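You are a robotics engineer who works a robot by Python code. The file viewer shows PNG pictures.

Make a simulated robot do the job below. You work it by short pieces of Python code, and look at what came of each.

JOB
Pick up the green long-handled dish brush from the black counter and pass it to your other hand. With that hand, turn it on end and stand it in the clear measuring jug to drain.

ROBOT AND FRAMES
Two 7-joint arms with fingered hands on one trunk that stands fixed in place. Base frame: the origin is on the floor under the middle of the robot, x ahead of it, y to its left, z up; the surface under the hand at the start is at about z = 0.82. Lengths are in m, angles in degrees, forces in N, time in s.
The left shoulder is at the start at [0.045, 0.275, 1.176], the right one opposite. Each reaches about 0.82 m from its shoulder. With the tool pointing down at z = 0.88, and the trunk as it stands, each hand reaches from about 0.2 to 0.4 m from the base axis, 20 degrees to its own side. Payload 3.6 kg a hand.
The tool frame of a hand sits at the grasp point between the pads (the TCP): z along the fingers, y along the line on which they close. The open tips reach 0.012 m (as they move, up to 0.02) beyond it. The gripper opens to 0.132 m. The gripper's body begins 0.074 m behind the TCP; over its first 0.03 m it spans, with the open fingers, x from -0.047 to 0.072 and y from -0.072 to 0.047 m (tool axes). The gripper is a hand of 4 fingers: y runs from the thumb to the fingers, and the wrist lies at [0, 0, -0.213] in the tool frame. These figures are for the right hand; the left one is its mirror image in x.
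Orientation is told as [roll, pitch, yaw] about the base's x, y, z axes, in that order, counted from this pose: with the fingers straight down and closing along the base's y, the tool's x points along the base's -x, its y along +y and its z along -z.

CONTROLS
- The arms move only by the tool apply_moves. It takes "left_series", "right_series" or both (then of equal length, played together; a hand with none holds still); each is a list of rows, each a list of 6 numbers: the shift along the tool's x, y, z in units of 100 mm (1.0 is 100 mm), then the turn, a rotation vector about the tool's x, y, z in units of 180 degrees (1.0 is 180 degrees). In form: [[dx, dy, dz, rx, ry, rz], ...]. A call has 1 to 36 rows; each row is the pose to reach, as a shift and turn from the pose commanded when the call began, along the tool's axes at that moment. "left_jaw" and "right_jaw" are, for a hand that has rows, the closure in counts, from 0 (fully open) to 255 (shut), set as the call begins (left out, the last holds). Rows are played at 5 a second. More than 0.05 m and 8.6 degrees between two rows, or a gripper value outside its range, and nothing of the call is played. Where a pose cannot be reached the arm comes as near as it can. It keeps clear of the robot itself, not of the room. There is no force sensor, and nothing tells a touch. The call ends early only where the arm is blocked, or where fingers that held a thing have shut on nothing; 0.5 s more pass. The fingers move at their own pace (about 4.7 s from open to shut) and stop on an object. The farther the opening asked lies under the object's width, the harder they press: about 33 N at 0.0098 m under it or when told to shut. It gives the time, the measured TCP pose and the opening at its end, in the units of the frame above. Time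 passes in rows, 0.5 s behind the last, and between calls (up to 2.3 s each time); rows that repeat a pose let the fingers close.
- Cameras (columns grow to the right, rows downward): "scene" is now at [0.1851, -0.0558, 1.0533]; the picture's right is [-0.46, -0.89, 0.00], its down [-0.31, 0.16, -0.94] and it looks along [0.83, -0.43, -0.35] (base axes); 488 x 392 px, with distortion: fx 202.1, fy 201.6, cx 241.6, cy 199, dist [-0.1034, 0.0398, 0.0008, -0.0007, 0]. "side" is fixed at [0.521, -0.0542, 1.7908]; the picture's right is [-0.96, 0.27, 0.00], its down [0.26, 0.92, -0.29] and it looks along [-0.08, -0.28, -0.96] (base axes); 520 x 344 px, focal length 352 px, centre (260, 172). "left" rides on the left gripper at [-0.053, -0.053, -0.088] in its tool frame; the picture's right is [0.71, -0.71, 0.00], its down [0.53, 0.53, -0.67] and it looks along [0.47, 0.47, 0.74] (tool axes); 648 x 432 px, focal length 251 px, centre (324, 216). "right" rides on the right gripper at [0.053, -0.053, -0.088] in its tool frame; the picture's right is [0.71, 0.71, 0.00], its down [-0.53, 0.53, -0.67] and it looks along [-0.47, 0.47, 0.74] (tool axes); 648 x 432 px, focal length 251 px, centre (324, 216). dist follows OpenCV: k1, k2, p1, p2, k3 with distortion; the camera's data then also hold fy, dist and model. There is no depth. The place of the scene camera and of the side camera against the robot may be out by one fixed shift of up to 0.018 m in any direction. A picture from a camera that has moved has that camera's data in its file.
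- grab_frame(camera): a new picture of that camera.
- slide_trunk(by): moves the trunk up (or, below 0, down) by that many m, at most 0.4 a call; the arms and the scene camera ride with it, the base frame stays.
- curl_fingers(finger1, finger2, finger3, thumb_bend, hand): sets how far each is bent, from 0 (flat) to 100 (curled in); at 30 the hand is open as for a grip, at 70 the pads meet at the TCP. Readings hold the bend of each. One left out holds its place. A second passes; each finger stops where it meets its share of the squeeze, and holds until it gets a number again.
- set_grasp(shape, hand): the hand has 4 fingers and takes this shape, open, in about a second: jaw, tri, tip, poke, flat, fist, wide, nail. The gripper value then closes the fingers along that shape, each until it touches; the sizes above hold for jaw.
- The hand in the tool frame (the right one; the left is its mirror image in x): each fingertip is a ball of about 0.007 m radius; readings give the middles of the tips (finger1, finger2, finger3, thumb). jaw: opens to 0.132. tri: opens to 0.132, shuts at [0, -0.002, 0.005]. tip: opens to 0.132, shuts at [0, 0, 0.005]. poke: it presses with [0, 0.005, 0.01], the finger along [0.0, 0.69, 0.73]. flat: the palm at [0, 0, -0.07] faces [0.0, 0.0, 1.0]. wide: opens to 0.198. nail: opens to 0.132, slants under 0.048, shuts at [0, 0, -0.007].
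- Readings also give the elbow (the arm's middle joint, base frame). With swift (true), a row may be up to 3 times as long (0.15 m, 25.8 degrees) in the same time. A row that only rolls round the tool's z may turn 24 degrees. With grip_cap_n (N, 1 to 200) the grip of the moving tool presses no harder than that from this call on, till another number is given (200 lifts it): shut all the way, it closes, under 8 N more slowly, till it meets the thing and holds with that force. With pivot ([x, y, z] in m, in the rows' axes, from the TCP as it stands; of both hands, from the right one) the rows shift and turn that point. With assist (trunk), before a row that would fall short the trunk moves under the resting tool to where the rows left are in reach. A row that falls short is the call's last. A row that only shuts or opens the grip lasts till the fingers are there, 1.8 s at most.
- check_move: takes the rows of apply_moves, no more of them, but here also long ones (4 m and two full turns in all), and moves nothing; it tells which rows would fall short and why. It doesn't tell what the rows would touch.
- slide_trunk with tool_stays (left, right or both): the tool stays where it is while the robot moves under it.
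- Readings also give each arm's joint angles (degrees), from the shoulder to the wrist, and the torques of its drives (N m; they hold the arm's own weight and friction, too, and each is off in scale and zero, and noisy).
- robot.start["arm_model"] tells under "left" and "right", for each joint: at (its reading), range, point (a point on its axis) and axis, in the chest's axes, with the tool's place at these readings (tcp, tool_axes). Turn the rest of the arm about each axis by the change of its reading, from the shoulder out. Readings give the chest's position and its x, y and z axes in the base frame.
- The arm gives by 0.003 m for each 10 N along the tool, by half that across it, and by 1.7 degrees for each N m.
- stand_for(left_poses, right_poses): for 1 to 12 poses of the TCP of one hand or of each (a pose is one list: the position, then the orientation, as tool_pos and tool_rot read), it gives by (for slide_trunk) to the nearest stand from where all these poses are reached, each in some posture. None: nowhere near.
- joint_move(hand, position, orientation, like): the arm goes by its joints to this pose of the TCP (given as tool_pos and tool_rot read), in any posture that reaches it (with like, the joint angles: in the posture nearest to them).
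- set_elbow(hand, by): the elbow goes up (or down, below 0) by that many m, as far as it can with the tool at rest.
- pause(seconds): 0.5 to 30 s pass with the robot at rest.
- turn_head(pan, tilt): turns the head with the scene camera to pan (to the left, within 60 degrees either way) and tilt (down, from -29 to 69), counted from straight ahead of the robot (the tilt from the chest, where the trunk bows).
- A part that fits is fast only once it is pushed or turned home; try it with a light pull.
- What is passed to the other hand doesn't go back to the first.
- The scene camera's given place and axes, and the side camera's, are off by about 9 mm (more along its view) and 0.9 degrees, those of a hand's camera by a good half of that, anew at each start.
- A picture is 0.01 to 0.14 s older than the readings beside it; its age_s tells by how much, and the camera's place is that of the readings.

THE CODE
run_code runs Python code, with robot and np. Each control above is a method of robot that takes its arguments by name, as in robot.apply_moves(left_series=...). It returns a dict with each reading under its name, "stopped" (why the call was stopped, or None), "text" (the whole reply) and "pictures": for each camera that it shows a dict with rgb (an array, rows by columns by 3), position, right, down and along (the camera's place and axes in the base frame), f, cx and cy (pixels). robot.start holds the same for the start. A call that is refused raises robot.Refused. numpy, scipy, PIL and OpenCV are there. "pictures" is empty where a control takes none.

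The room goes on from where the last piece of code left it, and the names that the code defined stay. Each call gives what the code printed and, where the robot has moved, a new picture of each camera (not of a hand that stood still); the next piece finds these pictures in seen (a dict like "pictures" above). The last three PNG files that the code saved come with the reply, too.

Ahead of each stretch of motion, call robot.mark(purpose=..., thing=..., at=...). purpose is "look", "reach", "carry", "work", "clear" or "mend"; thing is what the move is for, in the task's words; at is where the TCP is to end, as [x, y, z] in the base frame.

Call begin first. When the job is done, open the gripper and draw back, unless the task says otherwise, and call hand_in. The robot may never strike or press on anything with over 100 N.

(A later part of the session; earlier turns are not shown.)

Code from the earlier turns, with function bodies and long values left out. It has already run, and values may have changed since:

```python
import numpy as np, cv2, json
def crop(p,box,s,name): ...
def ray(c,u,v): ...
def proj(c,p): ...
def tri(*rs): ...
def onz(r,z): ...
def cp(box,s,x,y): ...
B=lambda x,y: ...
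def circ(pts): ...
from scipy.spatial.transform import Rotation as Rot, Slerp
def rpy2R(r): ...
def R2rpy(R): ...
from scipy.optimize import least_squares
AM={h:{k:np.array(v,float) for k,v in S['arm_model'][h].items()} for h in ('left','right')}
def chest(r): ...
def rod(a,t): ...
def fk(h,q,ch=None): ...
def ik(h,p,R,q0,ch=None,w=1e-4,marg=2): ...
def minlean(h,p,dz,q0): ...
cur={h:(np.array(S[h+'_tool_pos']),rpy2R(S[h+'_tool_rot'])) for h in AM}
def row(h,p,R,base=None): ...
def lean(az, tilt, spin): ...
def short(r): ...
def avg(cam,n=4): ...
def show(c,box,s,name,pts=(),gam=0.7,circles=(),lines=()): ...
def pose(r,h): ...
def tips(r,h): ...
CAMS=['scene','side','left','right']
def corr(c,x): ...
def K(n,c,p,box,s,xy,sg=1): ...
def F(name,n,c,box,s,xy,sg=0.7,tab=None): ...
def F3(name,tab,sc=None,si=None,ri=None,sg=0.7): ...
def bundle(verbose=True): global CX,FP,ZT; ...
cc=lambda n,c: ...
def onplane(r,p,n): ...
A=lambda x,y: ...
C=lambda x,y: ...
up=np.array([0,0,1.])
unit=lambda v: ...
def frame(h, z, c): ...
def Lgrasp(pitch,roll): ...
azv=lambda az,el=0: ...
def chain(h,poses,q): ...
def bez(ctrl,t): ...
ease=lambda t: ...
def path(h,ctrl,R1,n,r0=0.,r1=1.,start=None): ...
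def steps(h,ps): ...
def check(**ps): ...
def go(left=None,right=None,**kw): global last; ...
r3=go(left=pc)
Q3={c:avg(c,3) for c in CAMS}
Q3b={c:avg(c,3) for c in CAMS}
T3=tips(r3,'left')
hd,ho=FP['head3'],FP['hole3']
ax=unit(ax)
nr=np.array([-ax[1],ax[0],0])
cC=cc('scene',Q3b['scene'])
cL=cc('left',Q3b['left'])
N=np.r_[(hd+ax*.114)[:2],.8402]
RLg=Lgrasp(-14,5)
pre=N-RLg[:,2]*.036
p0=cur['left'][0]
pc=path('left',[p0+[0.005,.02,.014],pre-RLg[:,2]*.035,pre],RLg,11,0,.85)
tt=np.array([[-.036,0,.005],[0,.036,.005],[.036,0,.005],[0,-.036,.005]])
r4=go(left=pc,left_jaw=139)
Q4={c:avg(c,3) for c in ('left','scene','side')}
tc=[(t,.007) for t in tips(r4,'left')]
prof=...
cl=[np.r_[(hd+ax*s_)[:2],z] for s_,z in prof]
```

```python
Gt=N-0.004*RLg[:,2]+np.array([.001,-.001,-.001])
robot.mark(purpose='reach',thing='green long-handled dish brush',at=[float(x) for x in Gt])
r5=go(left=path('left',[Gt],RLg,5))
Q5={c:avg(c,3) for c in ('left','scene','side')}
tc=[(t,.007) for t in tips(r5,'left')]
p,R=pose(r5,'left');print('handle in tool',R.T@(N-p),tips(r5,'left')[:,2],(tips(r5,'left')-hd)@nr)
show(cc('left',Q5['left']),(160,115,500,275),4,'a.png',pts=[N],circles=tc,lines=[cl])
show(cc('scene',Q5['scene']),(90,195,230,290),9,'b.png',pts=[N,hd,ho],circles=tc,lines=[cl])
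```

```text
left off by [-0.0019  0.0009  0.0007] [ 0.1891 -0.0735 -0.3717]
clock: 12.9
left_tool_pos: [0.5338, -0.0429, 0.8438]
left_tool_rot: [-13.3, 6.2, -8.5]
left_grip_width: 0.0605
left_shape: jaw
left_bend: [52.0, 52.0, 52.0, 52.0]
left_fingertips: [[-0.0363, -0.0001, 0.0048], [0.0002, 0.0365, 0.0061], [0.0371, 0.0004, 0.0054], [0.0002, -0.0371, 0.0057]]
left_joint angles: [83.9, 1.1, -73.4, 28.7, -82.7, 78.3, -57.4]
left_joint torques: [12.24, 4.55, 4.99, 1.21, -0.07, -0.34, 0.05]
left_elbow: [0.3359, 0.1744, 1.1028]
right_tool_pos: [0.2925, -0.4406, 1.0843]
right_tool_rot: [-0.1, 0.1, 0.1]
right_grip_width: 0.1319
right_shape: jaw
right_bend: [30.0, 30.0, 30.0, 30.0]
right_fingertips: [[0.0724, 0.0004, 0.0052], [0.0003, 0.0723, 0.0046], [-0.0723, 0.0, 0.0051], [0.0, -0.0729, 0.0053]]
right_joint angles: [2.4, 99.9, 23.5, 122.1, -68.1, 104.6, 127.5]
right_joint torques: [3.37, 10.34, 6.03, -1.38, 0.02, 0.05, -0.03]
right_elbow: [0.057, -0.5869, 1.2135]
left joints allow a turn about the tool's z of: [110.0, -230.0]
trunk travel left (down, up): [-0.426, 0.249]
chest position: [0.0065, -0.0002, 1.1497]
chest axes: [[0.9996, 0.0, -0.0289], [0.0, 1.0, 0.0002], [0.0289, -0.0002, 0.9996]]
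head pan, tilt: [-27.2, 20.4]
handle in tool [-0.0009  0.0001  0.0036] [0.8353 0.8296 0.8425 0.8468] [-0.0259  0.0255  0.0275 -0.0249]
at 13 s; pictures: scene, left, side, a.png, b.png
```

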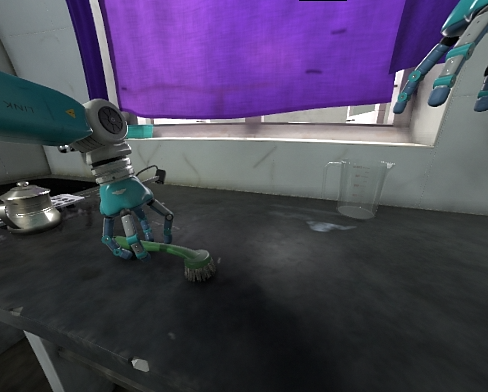

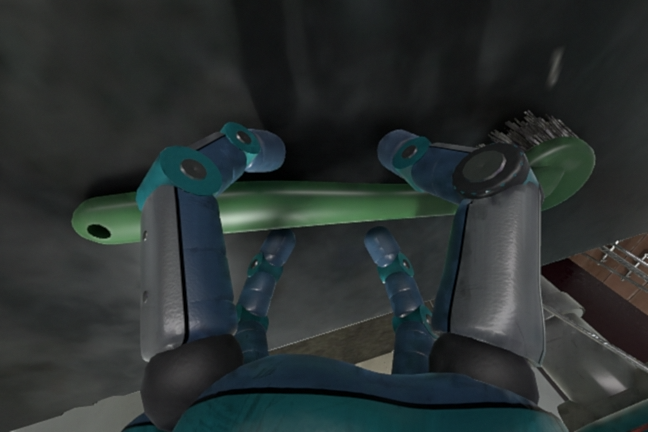

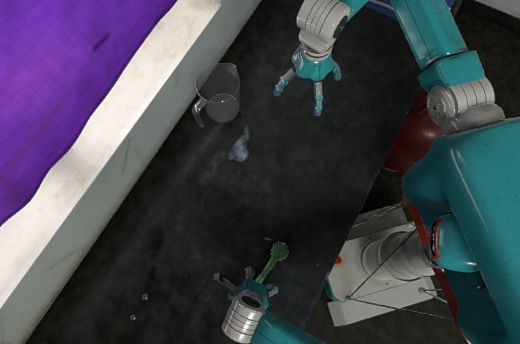

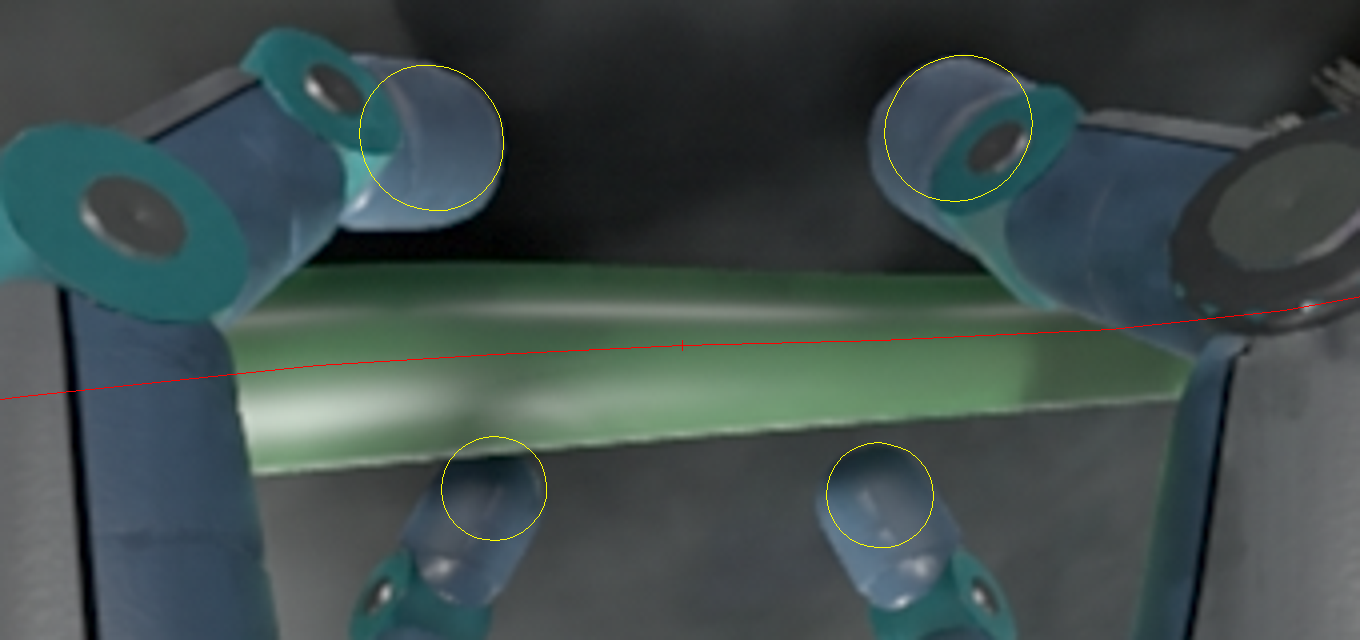

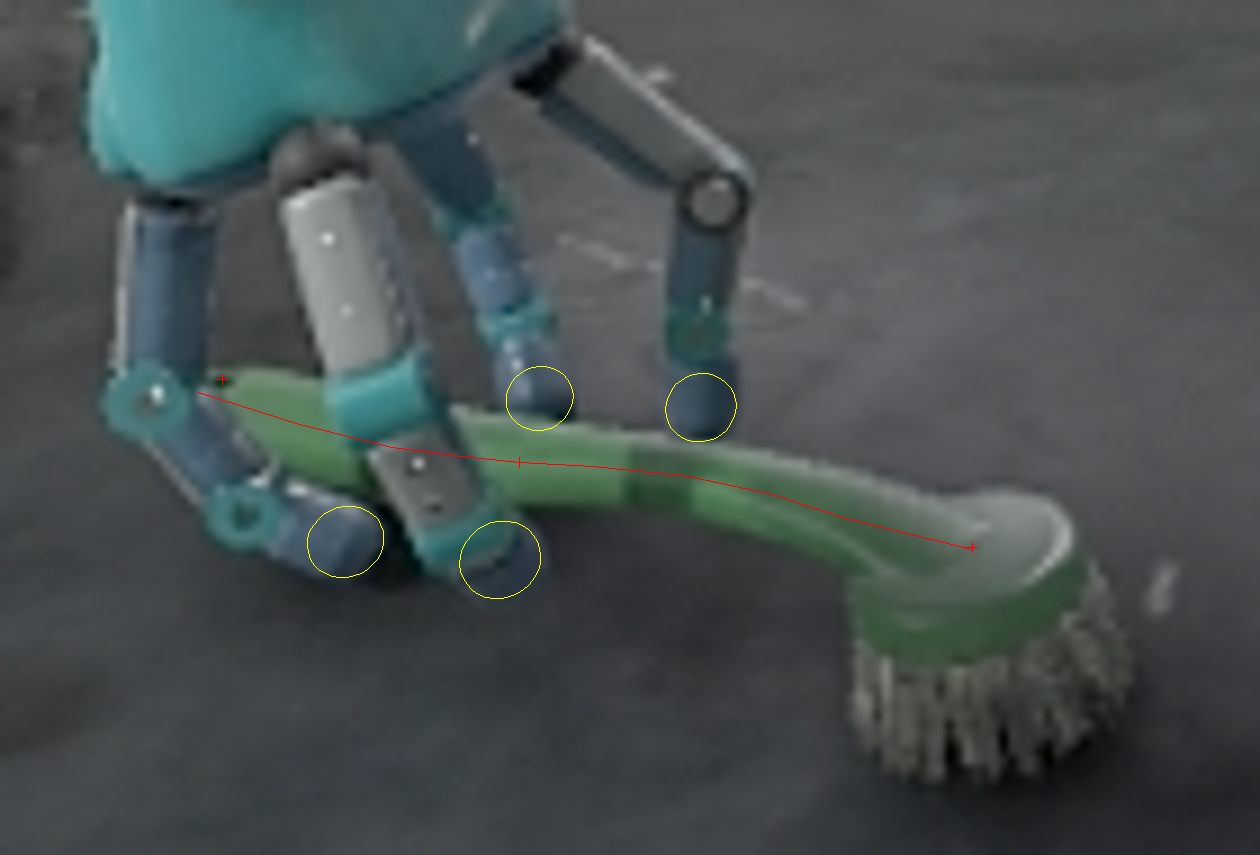

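```python
robot.mark(purpose='reach',thing='green long-handled dish brush',at=[float(x) for x in Gt])
r6=go(left=[cur['left']],left_jaw=255,grip_cap_n=18)
Q6={c:avg(c,3) for c in ('left','scene','side')}
tc=[(t,.007) for t in tips(r6,'left')]
show(cc('left',Q6['left']),(160,115,500,275),4,'a.png',pts=[N],circles=tc,lines=[cl])
show(cc('scene',Q6['scene']),(90,195,230,290),9,'b.png',pts=[N,hd,ho],circles=tc,lines=[cl])
```

```text
left off by [-0.001   0.0021  0.0011] [ 0.1891 -0.0735 -0.3717]
clock: 15.0
left_tool_pos: [0.5347, -0.0417, 0.8442]
left_tool_rot: [-13.3, 6.2, -8.5]
left_grip_width: 0.0308
left_shape: jaw
left_bend: [62.0, 62.0, 64.0, 61.0]
left_fingertips: [[-0.0207, 0.0001, 0.0038], [-0.0004, 0.0211, 0.0041], [0.0176, -0.0001, 0.0044], [-0.0005, -0.0185, 0.0047]]
left_joint angles: [84.0, 0.9, -73.3, 28.3, -82.7, 78.3, -57.6]
left_joint torques: [12.42, 3.85, 5.09, 0.88, -0.13, -0.22, 0.0]
left_elbow: [0.3345, 0.1736, 1.1033]
right_tool_pos: [0.2926, -0.4404, 1.0843]
right_tool_rot: [-0.1, 0.1, 0.1]
right_grip_width: 0.1319
right_shape: jaw
right_bend: [30.0, 30.0, 30.0, 30.0]
right_fingertips: [[0.0724, 0.0004, 0.0052], [0.0003, 0.0723, 0.0046], [-0.0723, 0.0, 0.0051], [0.0, -0.0729, 0.0053]]
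right_joint angles: [2.4, 99.9, 23.5, 122.1, -68.1, 104.6, 127.5]
right_joint torques: [3.66, 10.57, 5.88, -1.96, 0.02, 0.07, -0.03]
right_elbow: [0.057, -0.5869, 1.2135]
left joints allow a turn about the tool's z of: [110.0, -230.0]
trunk travel left (down, up): [-0.426, 0.249]
chest position: [0.0066, -0.0001, 1.1497]
chest axes: [[0.9996, 0.0, -0.029], [0.0, 1.0, 0.0001], [0.029, -0.0001, 0.9996]]
head pan, tilt: [-27.2, 20.4]
at 15 s; pictures: scene, left, side, a.png, b.png
```

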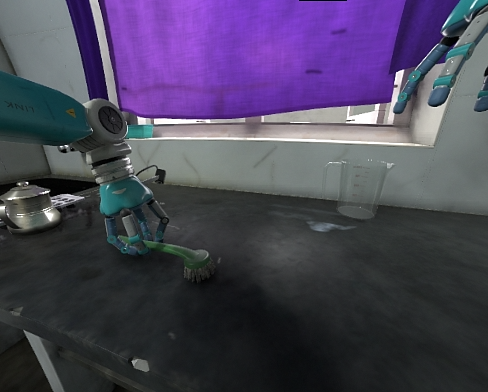

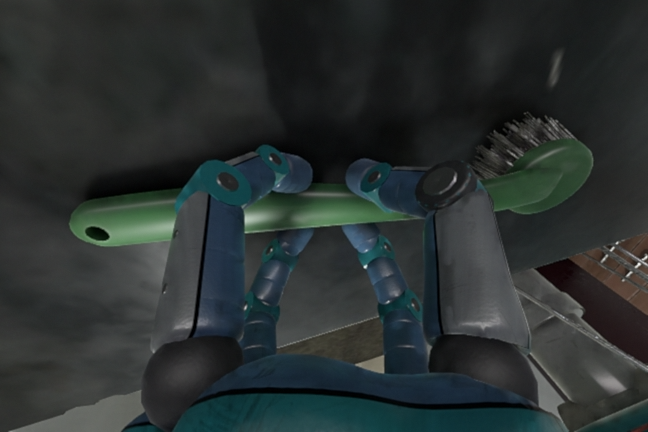

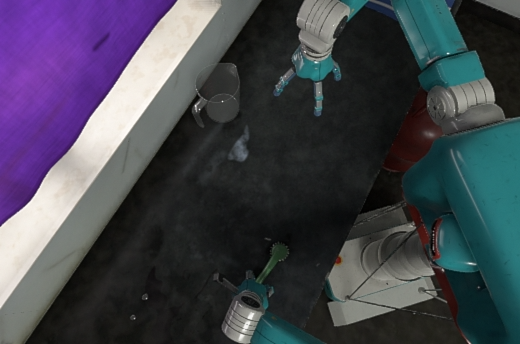

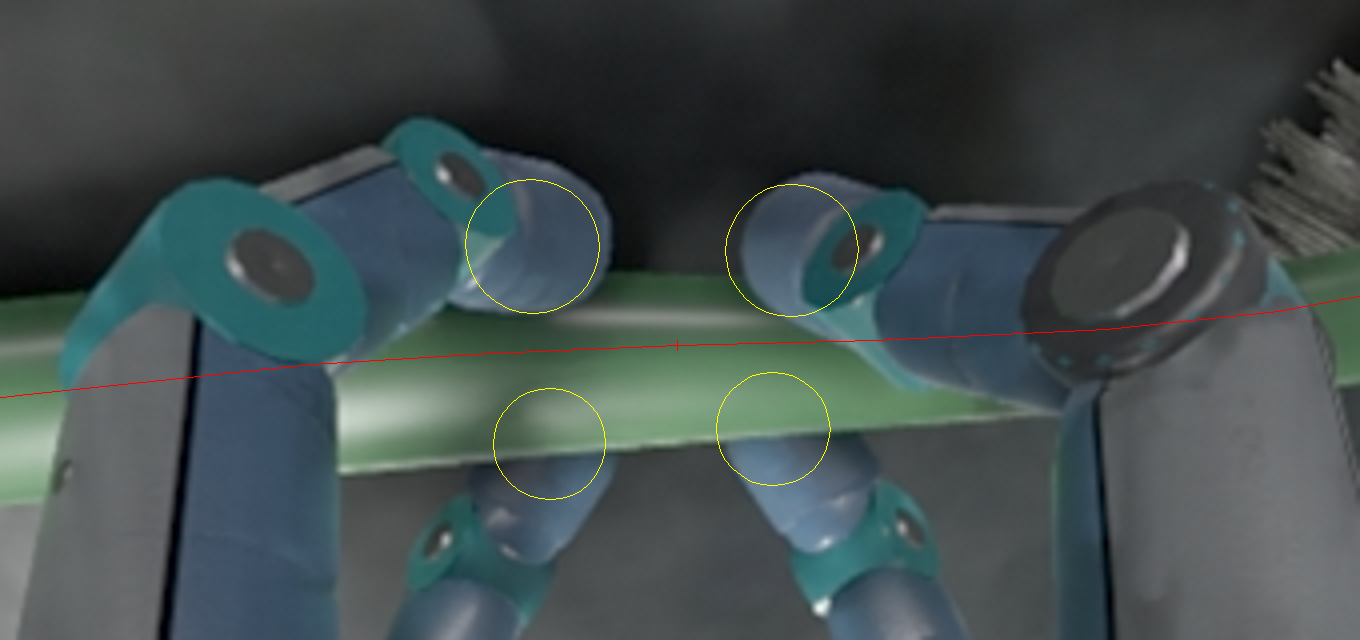

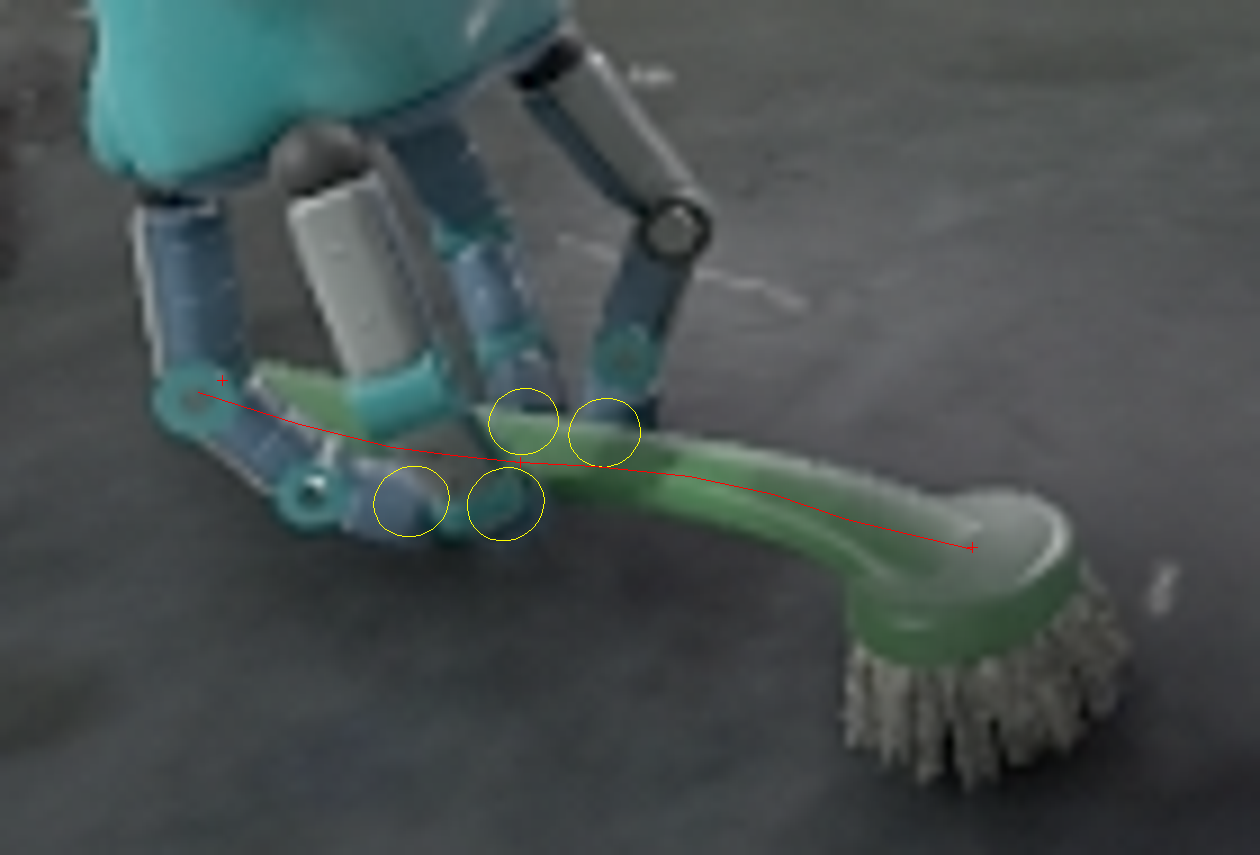

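```python
RB0=np.stack([ax,nr,up],1)
def ring(c,R,r,h=0): return [c+R@np.array([r*np.cos(t),r*np.sin(t),h]) for t in np.linspace(0,2*np.pi,49)]
def headlines(c,R): return [ring(c,R,.019,0),ring(c,R,.021,-.002),ring(c,R,.021,-.0105),ring(c,R,.026,-.031)]
RH=RB0@Rot.from_euler('y',12,degrees=True).as_matrix();Hc=hd+[0,0,-.0005]
show(cc('scene',Q5['scene']),(172,238,228,290),16,'a.png',lines=headlines(Hc,RH))
show(cc('left',Q6['left']),(460,100,610,225),7,'b.png',lines=headlines(Hc,RH))
show(cc('right',Q3['right']),(355,238,402,280),18,'c.png',lines=headlines(Hc,RH))
```

```text
at 15 s; pictures: a.png, b.png, c.png
```

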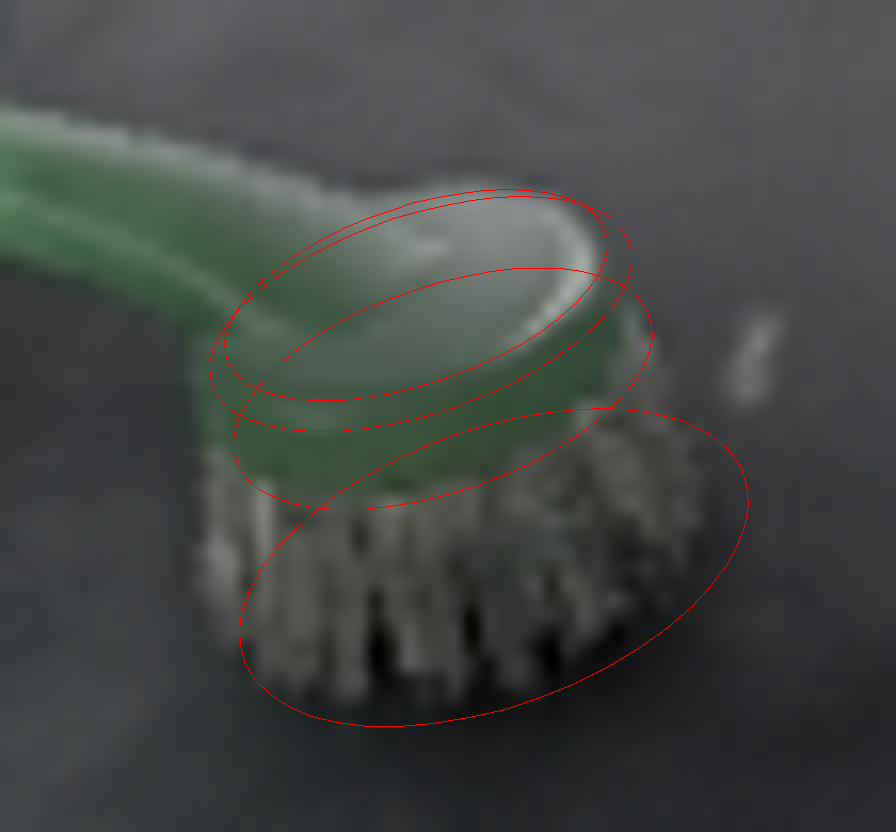

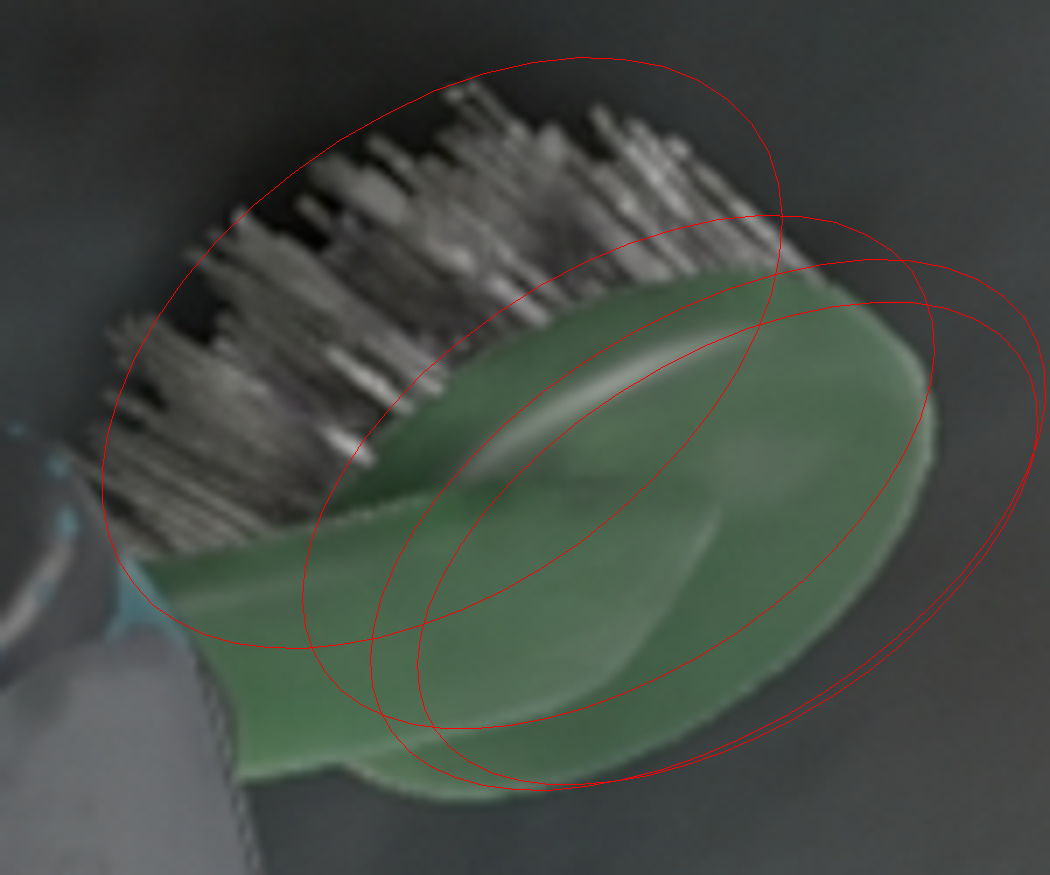

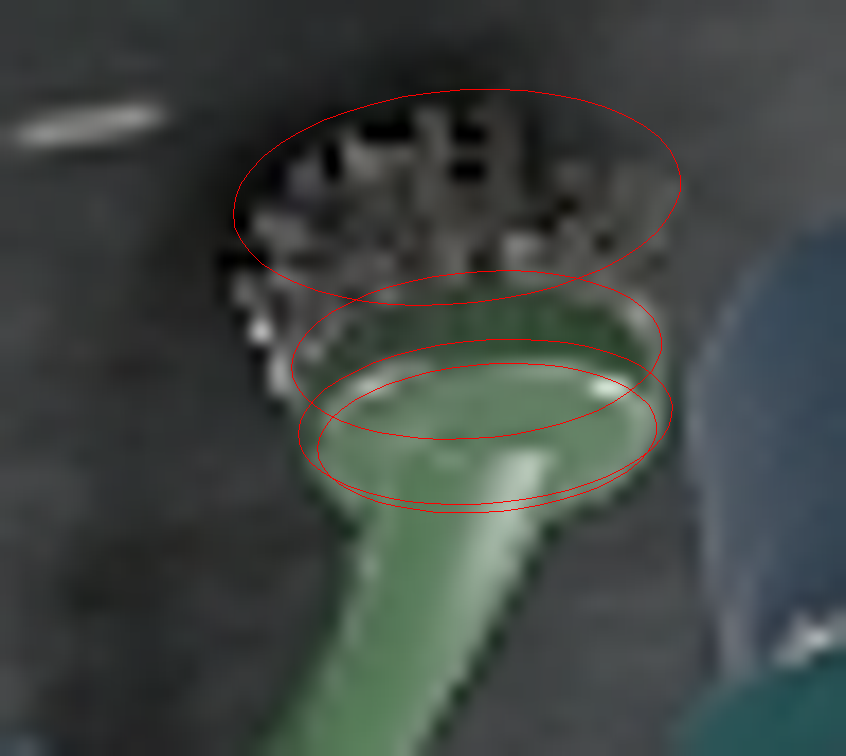

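```python
from scipy.spatial import ConvexHull
def sdist(poly,q):
    return cv2.pointPolygonTest((poly*100).astype(np.float32).reshape(-1,1,2),(float(q[0]*100),float(q[1]*100)),True)/100
def sdist(poly,q):
    eq=ConvexHull(poly).equations;return (eq[:,:2]@np.array(q).T+eq[:,2:3]).max(0)
def discpts(c,R,r=.0205,t=.0105): return np.array(ring(c,R,r-.002,0)+ring(c,R,r-.0006,-.0007)+ring(c,R,r,-.0025)+ring(c,R,r,-t))
def fitdisc(obs,c0,R0_,r=.0205,t=.0105,free=True,rs=.1):
    def f(x):
        R=R0_@Rot.from_rotvec([x[3],x[4],0]).as_matrix();Pp=discpts(c0+x[:3],R,r+x[5],t+x[6]);res=[]
        for cam,box,s,xy,sg in obs: res+=list(sdist(proj(cam,Pp),[cp(box,s,*a) for a in xy])/sg)
        return np.r_[res,x[3]/rs,x[4]/rs,x[5:]/(.002 if free else 1e-5)]
    s=least_squares(f,np.zeros(7),x_scale=[.001]*3+[.05]*2+[.001]*2,diff_step=None);x=s.x
    print('fit',x[:3],np.degrees(x[3:5]),r+x[5],t+x[6],'rms',np.sqrt(np.mean(s.fun**2)))
    return c0+x[:3],R0_@Rot.from_rotvec([x[3],x[4],0]).as_matrix()
obs=[(cc('scene',Q5['scene']),(172,238),16,[(400,185),(480,177),(560,197),(605,255),(622,330),(590,400),(500,462),(400,495),(300,495),(215,445),(195,380)],.4),
(cc('left',Q6['left']),(460,100),7,[(345,482),(445,375),(550,315),(660,280),(760,268),(850,295),(915,360),(937,440),(900,545),(800,655),(660,748),(540,792),(440,799),(360,775)],1.5),
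(cc('right',Q3['right']),(355,238),18,[(300,400),(350,330),(480,290),(580,290),(640,330),(665,410),(630,480),(580,510),(340,505),(305,460)],.5),
(cc('side',Q3b['side']),(215,232),11,[(709,118),(775,148),(797,205),(772,265),(722,290),(622,205),(648,145)],.5)]
Hc,RH=fitdisc(obs,Hc,RH)
print(Hc,RB0.T@(Hc-hd),RB0.T@RH[:,2])
def headlines(c,R): return [ring(c,R,.0185,0),ring(c,R,.0205,-.0105),ring(c,R,.025,-.030)]
show(cc('scene',Q5['scene']),(172,238,228,290),12,'a.png',lines=headlines(Hc,RH))
show(cc('left',Q6['left']),(460,100,610,225),5,'b.png',lines=headlines(Hc,RH))
```

```text
fit [ 0.0011  0.0023 -0.0005] [-2.1494 -7.7897] 0.020293727331825842 0.008746330072907683 rms 1.3999054702568625
[ 0.4457 -0.1119  0.8539] [ 0.0023  0.0011 -0.001 ] [0.0733 0.0374 0.9966]
at 15 s; pictures: a.png, b.png
```

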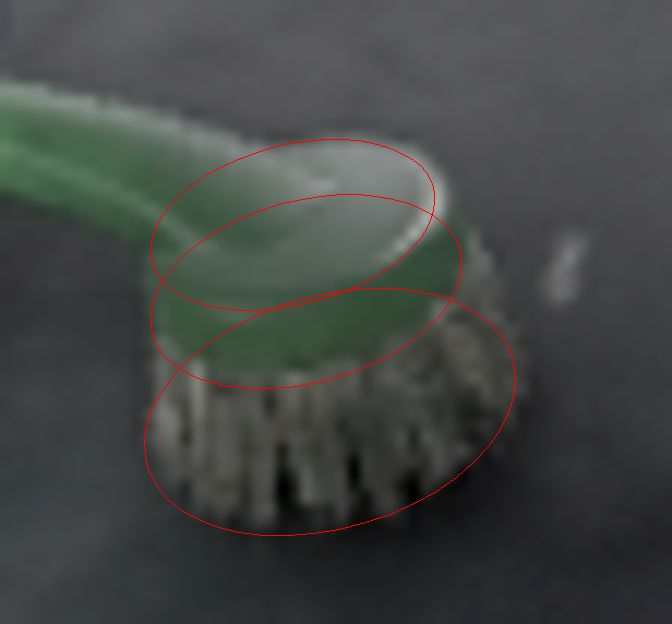

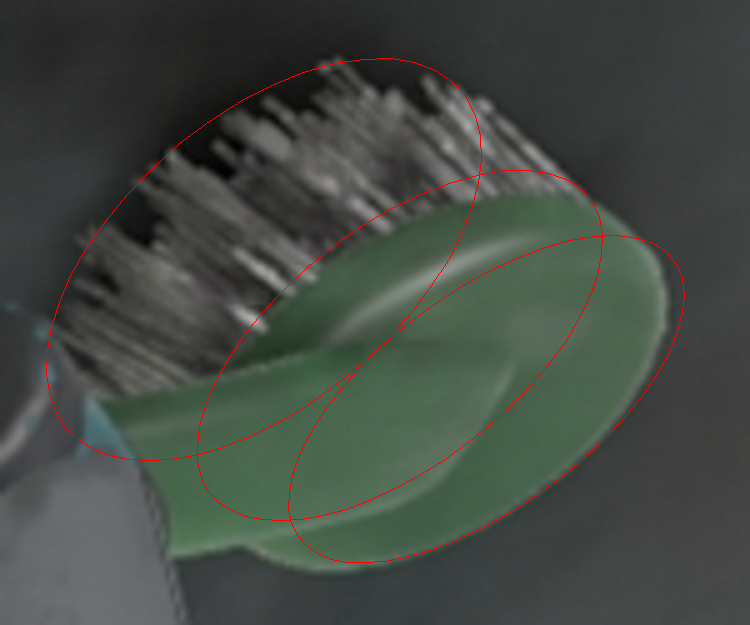

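```python
pL,RL=pose(r6,'left')
RBh=RB0@Rot.from_euler('x',-1.5,degrees=True).as_matrix()
B_in_L=(RL.T@(Hc-pL),RL.T@RBh)
RHB=Rot.from_euler('y',5,degrees=True).as_matrix()
END=np.array([.222,0,-.026]);HOLE=RBh.T@(ho-Hc);HOLE[1]=0;print(HOLE)
CL=np.array([[s_-.002,0,z-.8539] for s_,z in prof])
RB=Rot.from_euler('xz',[-35,88],degrees=True).as_matrix()
RLh=RB@B_in_L[1].T;Lp=np.array([.49,-.085,.97])
Hp=Lp+RLh@B_in_L[0]
RR=frame('right',-RB[:,2],-RB[:,0])
print('zL',RLh[:,2],'zR',RR[:,2],Hp)
Rpre=Hp-RR[:,2]*.055
n=20
pl=path('left',[cur['left'][0]+[0,0,.09],Lp],RLh,n,.2,.95)
pr=path('right',[Rpre-RR[:,2]*.06+[0,-.05,0],Rpre],RR,n,0,.95)
print(steps('left',pl),steps('right',pr));print(check(left=pl,right=pr))
for (p,R),(p2,R2) in zip(pl,pr):
    o=p+R@B_in_L[0];Rb=R@B_in_L[1]
    print('end z %.3f bristle z %.3f'%((o+Rb@END)[2],(o+Rb@[0,0,-.032])[2]),'gaps',[round(np.linalg.norm(p-d*R[:,2]-p2+d*R2[:,2]),3) for d in (0,.1,.213)])
JC=np.array([.4845,-.574])
fin=(np.r_[JC,1.21],frame('right',azv(20,7),up));fin2=(np.r_[JC,1.03]+azv(20)*.075,frame('right',azv(20,-15),up))
print(check(left=[(Lp,RLh)]*4,right=[(Rpre,RR),(Hp,RR),fin,fin2]))
```

```text
[ 0.2106  0.     -0.0196]
zL [ 0.593  -0.2604 -0.7619] zR [ 0.5732 -0.02   -0.8192] [ 0.4808 -0.1981  0.9782]
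(np.float64(0.011580612109973078), np.float64(6.177612702183138)) (np.float64(0.023472360865729278), np.float64(4.52640036161929))
every row is in reach
left fingertips at the last pose, as now bent (base frame): [[0.506, -0.071, 0.975], [0.482, -0.07, 0.957], [0.479, -0.097, 0.963], [0.499, -0.098, 0.98]]
right fingertips at the last pose, as now bent (base frame): [[0.409, -0.247, 0.991], [0.412, -0.145, 0.992], [0.496, -0.148, 1.05], [0.493, -0.25, 1.05]]
end z 0.827 bristle z 0.822 gaps [np.float64(0.522), np.float64(0.547), np.float64(0.574)]
end z 0.830 bristle z 0.825 gaps [np.float64(0.516), np.float64(0.541), np.float64(0.568)]
end z 0.834 bristle z 0.829 gaps [np.float64(0.506), np.float64(0.531), np.float64(0.559)]
end z 0.841 bristle z 0.835 gaps [np.float64(0.492), np.float64(0.517), np.float64(0.546)]
end z 0.848 bristle z 0.842 gaps [np.float64(0.474), np.float64(0.5), np.float64(0.529)]
end z 0.858 bristle z 0.850 gaps [np.float64(0.452), np.float64(0.479), np.float64(0.509)]
end z 0.869 bristle z 0.859 gaps [np.float64(0.428), np.float64(0.455), np.float64(0.486)]
end z 0.881 bristle z 0.868 gaps [np.float64(0.401), np.float64(0.428), np.float64(0.46)]
end z 0.894 bristle z 0.877 gaps [np.float64(0.372), np.float64(0.4), np.float64(0.432)]
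end z 0.906 bristle z 0.887 gaps [np.float64(0.341), np.float64(0.369), np.float64(0.401)]
end z 0.917 bristle z 0.897 gaps [np.float64(0.31), np.float64(0.337), np.float64(0.369)]
end z 0.927 bristle z 0.908 gaps [np.float64(0.278), np.float64(0.305), np.float64(0.336)]
end z 0.935 bristle z 0.917 gaps [np.float64(0.248), np.float64(0.274), np.float64(0.303)]
end z 0.942 bristle z 0.926 gaps [np.float64(0.219), np.float64(0.244), np.float64(0.273)]
end z 0.947 bristle z 0.934 gaps [np.float64(0.193), np.float64(0.217), np.float64(0.245)]
end z 0.951 bristle z 0.941 gaps [np.float64(0.171), np.float64(0.195), np.float64(0.222)]
end z 0.953 bristle z 0.946 gaps [np.float64(0.154), np.float64(0.176), np.float64(0.203)]
end z 0.955 bristle z 0.950 gaps [np.float64(0.141), np.float64(0.163), np.float64(0.19)]
end z 0.956 bristle z 0.951 gaps [np.float64(0.133), np.float64(0.156), np.float64(0.182)]
end z 0.957 bristle z 0.952 gaps [np.float64(0.131), np.float64(0.153), np.float64(0.18)]
every row is in reach
left fingertips at the last pose, as now bent (base frame): [[0.506, -0.071, 0.975], [0.482, -0.07, 0.957], [0.479, -0.097, 0.963], [0.499, -0.098, 0.98]]
right fingertips at the last pose, as now bent (base frame): [[0.589, -0.59, 1.079], [0.564, -0.599, 0.98], [0.529, -0.503, 0.981], [0.554, -0.494, 1.08]]
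at 15 s; pictures: scene, side
```

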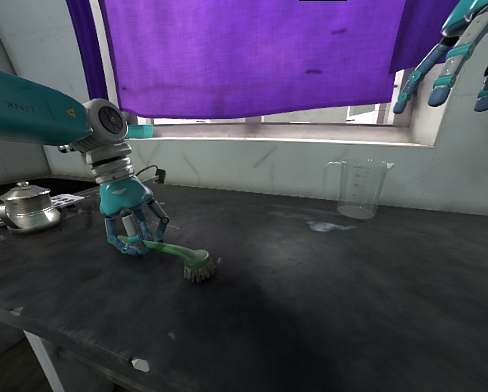

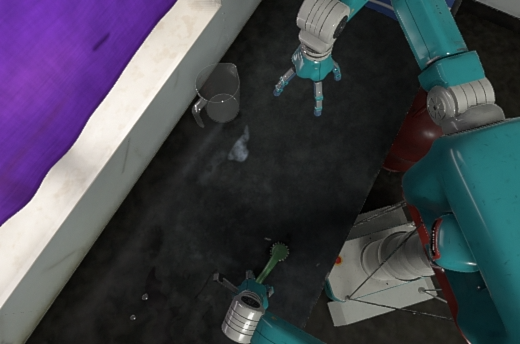

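```python
robot.mark(purpose='carry',thing='green long-handled dish brush',at=[float(x) for x in Lp])
r7=go(left=pl,right=pr,right_jaw=125)
Q7={c:avg(c,3) for c in CAMS}
def brushlines(o,Rb): return headlines(o,Rb@RHB)+[o+CL@Rb.T]
p,R=pose(r7,'left');Bo,Rb=p+R@B_in_L[0],R@B_in_L[1]
tc=[(t,.007) for h in AM for t in tips(r7,h)]
show(cc('right',Q7['right']),(200,80,450,330),4,'a.png',circles=tc,lines=brushlines(Bo,Rb))
show(cc('scene',Q7['scene']),(80,110,280,230),7,'b.png',circles=tc,lines=brushlines(Bo,Rb))
show(cc('side',Q7['side']),(215,190,310,335),7,'c.png',circles=tc,lines=brushlines(Bo,Rb))
```

```text
left off by [-0.0023  0.0007  0.0024] [ 0.0942  0.1137 -0.2521]
right off by [ 0.0006 -0.002   0.0011] [ 0.3354  0.1195 -0.0385]
clock: 20.6
left_tool_pos: [0.4877, -0.0843, 0.9724]
left_tool_rot: [-36.6, -18.0, 43.5]
left_grip_width: 0.0308
left_shape: jaw
left_bend: [62.0, 62.0, 64.0, 61.0]
left_fingertips: [[-0.0207, 0.0001, 0.0038], [-0.0004, 0.0211, 0.0041], [0.0176, -0.0001, 0.0044], [-0.0005, -0.0185, 0.0047]]
left_joint angles: [90.3, 19.7, -78.2, 97.5, -130.9, 74.0, 50.5]
left_joint torques: [11.0, 4.83, 8.74, 0.18, -0.54, -0.3, 0.0]
left_elbow: [0.3599, 0.2646, 1.1654]
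right_tool_pos: [0.4499, -0.199, 1.0243]
right_tool_rot: [-26.0, -24.1, 48.5]
right_grip_width: 0.0666
right_shape: jaw
right_bend: [50.0, 50.0, 50.0, 50.0]
right_fingertips: [[0.0397, 0.0002, 0.0054], [0.0005, 0.0397, 0.0045], [-0.0395, 0.0, 0.0055], [-0.0002, -0.0395, 0.0048]]
right_joint angles: [68.1, 56.4, -50.0, 132.3, -122.3, 100.3, 127.8]
right_joint torques: [10.11, 4.78, 6.33, 0.03, -0.28, 0.03, -0.1]
right_elbow: [0.2872, -0.4726, 1.1363]
left joints allow a turn about the tool's z of: [210.0, -150.0]
right joints allow a turn about the tool's z of: [50.0, -320.0]
trunk travel left (down, up): [-0.426, 0.249]
chest position: [0.0071, -0.0013, 1.1501]
chest axes: [[0.9996, -0.0001, -0.0286], [0.0001, 1.0, 0.0001], [0.0286, -0.0001, 0.9996]]
head pan, tilt: [-27.2, 20.4]
at 21 s; pictures: scene, right, left, side, a.png, b.png, c.png
```

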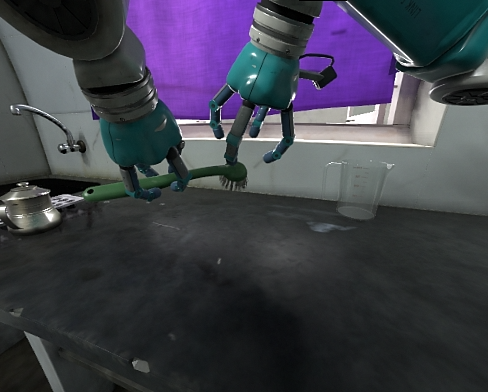

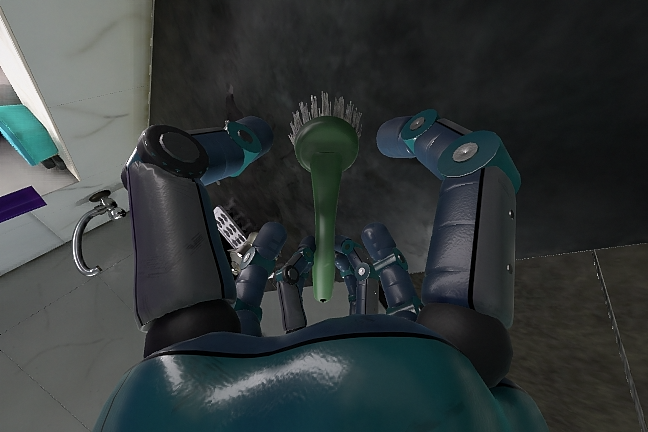

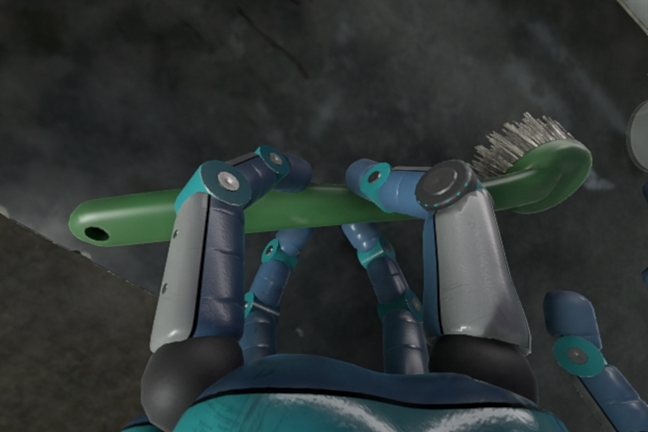

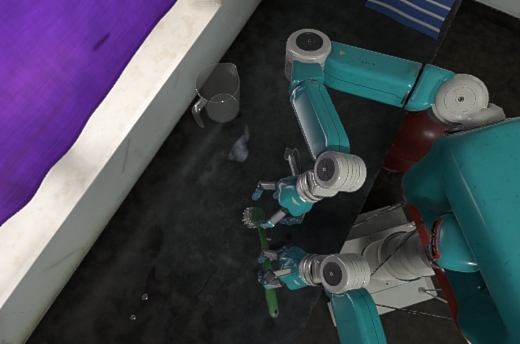

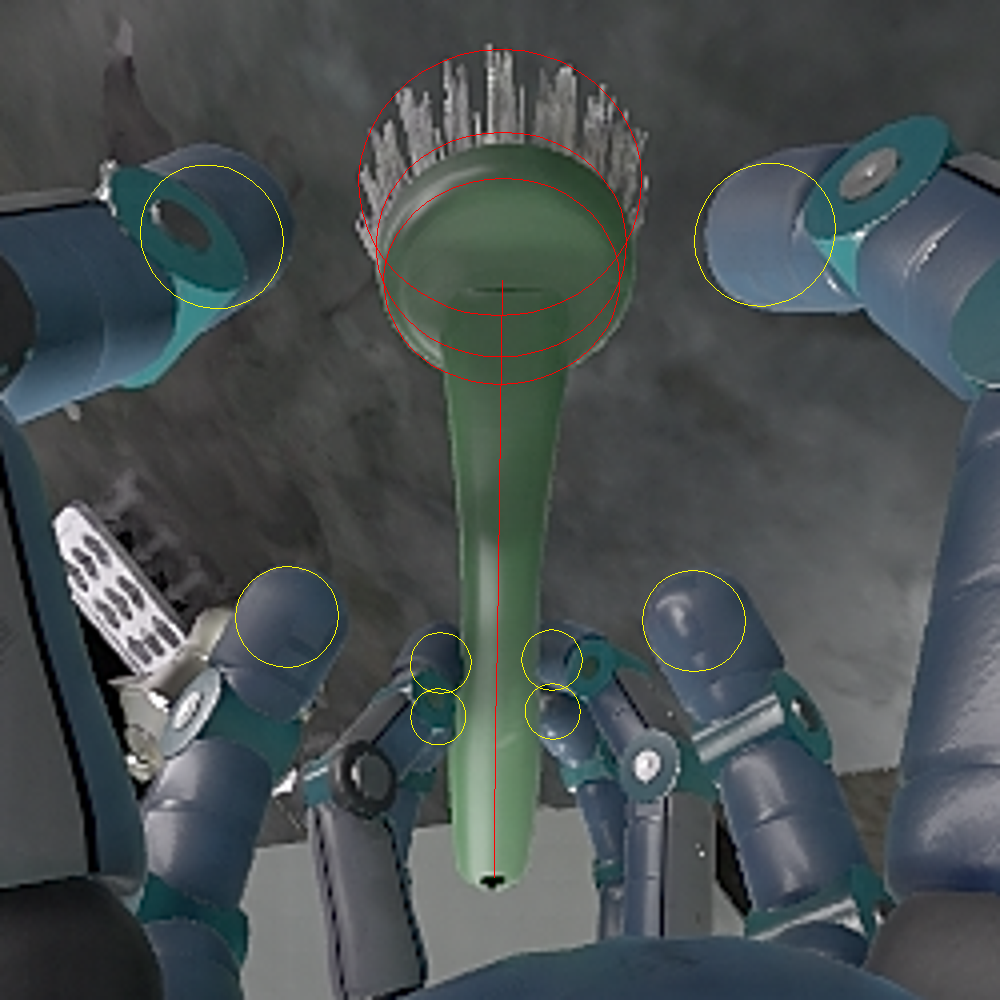

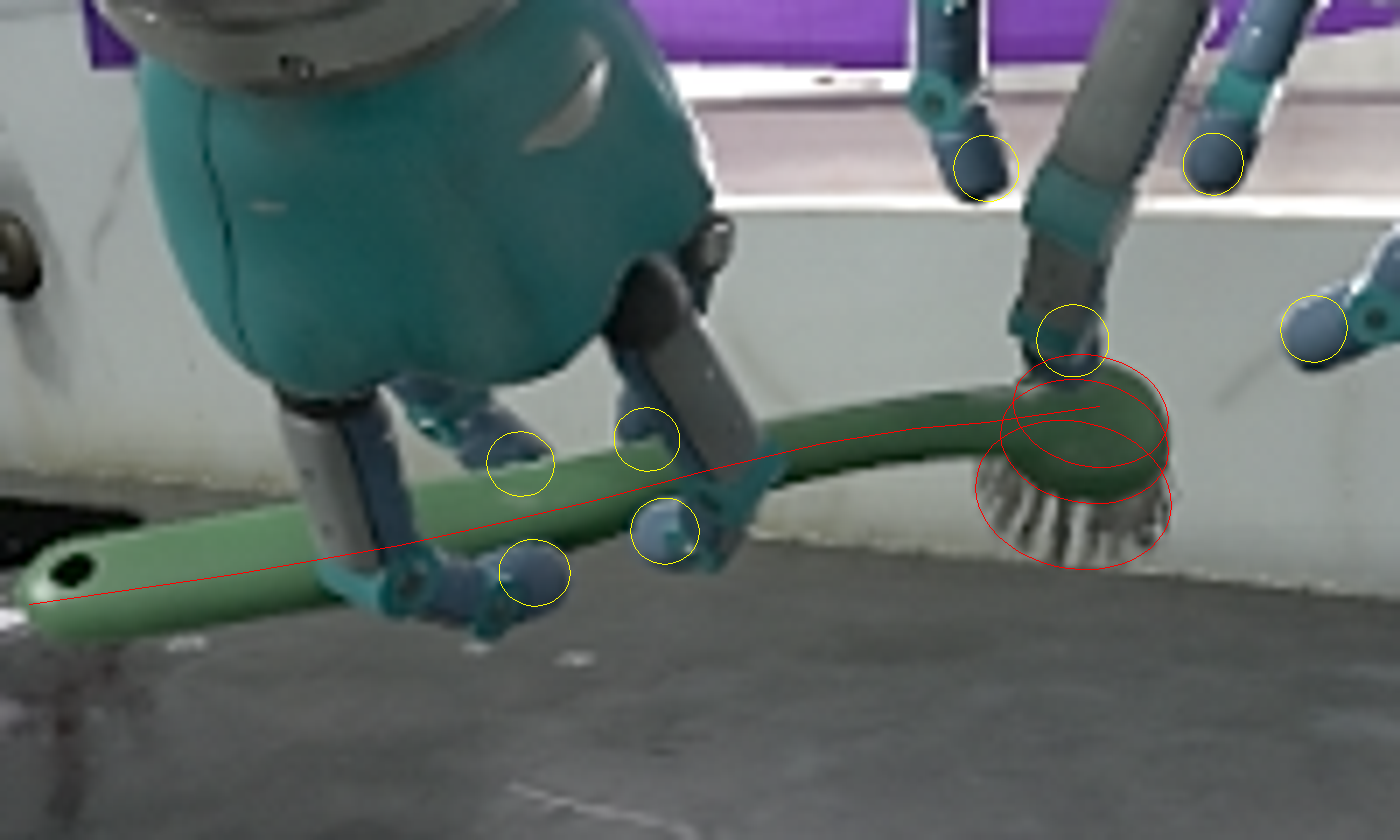

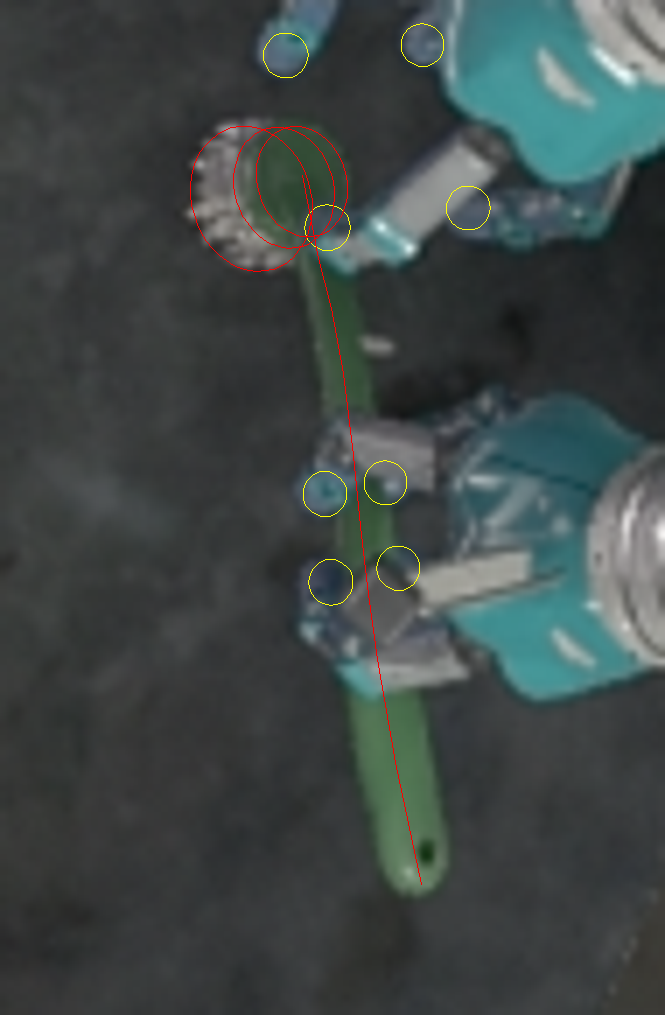

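```python
pR,RRm=pose(r7,'right');print('head in right tool',RRm.T@(Bo-pR))
Rt=Bo+RR[:,2]*.0035-np.array([.0005,-.0015,.001])
robot.mark(purpose='reach',thing='green long-handled dish brush',at=[float(x) for x in Rt])
pr=path('right',[Rt],RR,7);print(check(right=pr))
r8=go(right=pr)
Q8={c:avg(c,3) for c in CAMS}
p,R=pose(r8,'left');Bo,Rb=p+R@B_in_L[0],R@B_in_L[1]
pR,RRm=pose(r8,'right');print('head in right tool',RRm.T@(Bo-pR))
tc=[(t,.007) for h in AM for t in tips(r8,h)]
show(cc('right',Q8['right']),(200,90,450,330),4,'a.png',circles=tc,lines=brushlines(Bo,Rb))
show(cc('scene',Q8['scene']),(170,120,290,215),10,'b.png',circles=tc,lines=brushlines(Bo,Rb))
show(cc('left',Q8['left']),(420,70,648,290),5,'c.png',circles=tc,lines=brushlines(Bo,Rb))
```

```text
head in right tool [-0.0002  0.0031  0.0521]
every row is in reach
right fingertips at the last pose, as now bent (base frame): [[0.458, -0.224, 0.958], [0.46, -0.167, 0.958], [0.507, -0.169, 0.99], [0.505, -0.225, 0.99]]
right off by [-0.0002 -0.001   0.0018] [ 0.3354  0.1195 -0.0385]
clock: 22.5
left_tool_pos: [0.4877, -0.0842, 0.9724]
left_tool_rot: [-36.6, -18.0, 43.5]
left_grip_width: 0.0309
left_shape: jaw
left_bend: [62.0, 62.0, 64.0, 61.0]
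left_fingertips: [[-0.0207, 0.0001, 0.0038], [-0.0004, 0.0211, 0.0041], [0.0176, -0.0001, 0.0044], [-0.0005, -0.0185, 0.0047]]
left_joint angles: [90.3, 19.7, -78.2, 97.5, -130.9, 74.0, 50.5]
left_joint torques: [11.05, 4.29, 8.87, 0.2, -0.56, -0.32, 0.02]
left_elbow: [0.3599, 0.2646, 1.1654]
right_tool_pos: [0.4794, -0.197, 0.9783]
right_tool_rot: [-26.0, -24.1, 48.5]
right_grip_width: 0.0666
right_shape: jaw
right_bend: [50.0, 50.0, 50.0, 50.0]
right_fingertips: [[0.0397, 0.0002, 0.0054], [0.0005, 0.0397, 0.0045], [-0.0395, 0.0, 0.0055], [-0.0002, -0.0395, 0.0048]]
right_joint angles: [63.7, 54.1, -54.4, 126.1, -130.4, 94.2, 124.4]
right_joint torques: [10.16, 4.15, 6.46, 0.09, -0.45, -0.15, -0.04]
right_elbow: [0.2877, -0.4707, 1.1062]
right joints allow a turn about the tool's z of: [70.0, -340.0]
trunk travel left (down, up): [-0.426, 0.249]
chest position: [0.0071, -0.0013, 1.1501]
chest axes: [[0.9996, 0.0, -0.0286], [0.0, 1.0, 0.0001], [0.0286, -0.0001, 0.9996]]
head pan, tilt: [-27.2, 20.4]
head in right tool [ 0.0002 -0.0003 -0.0025]
at 23 s; pictures: scene, right, side, a.png, b.png, c.png
```

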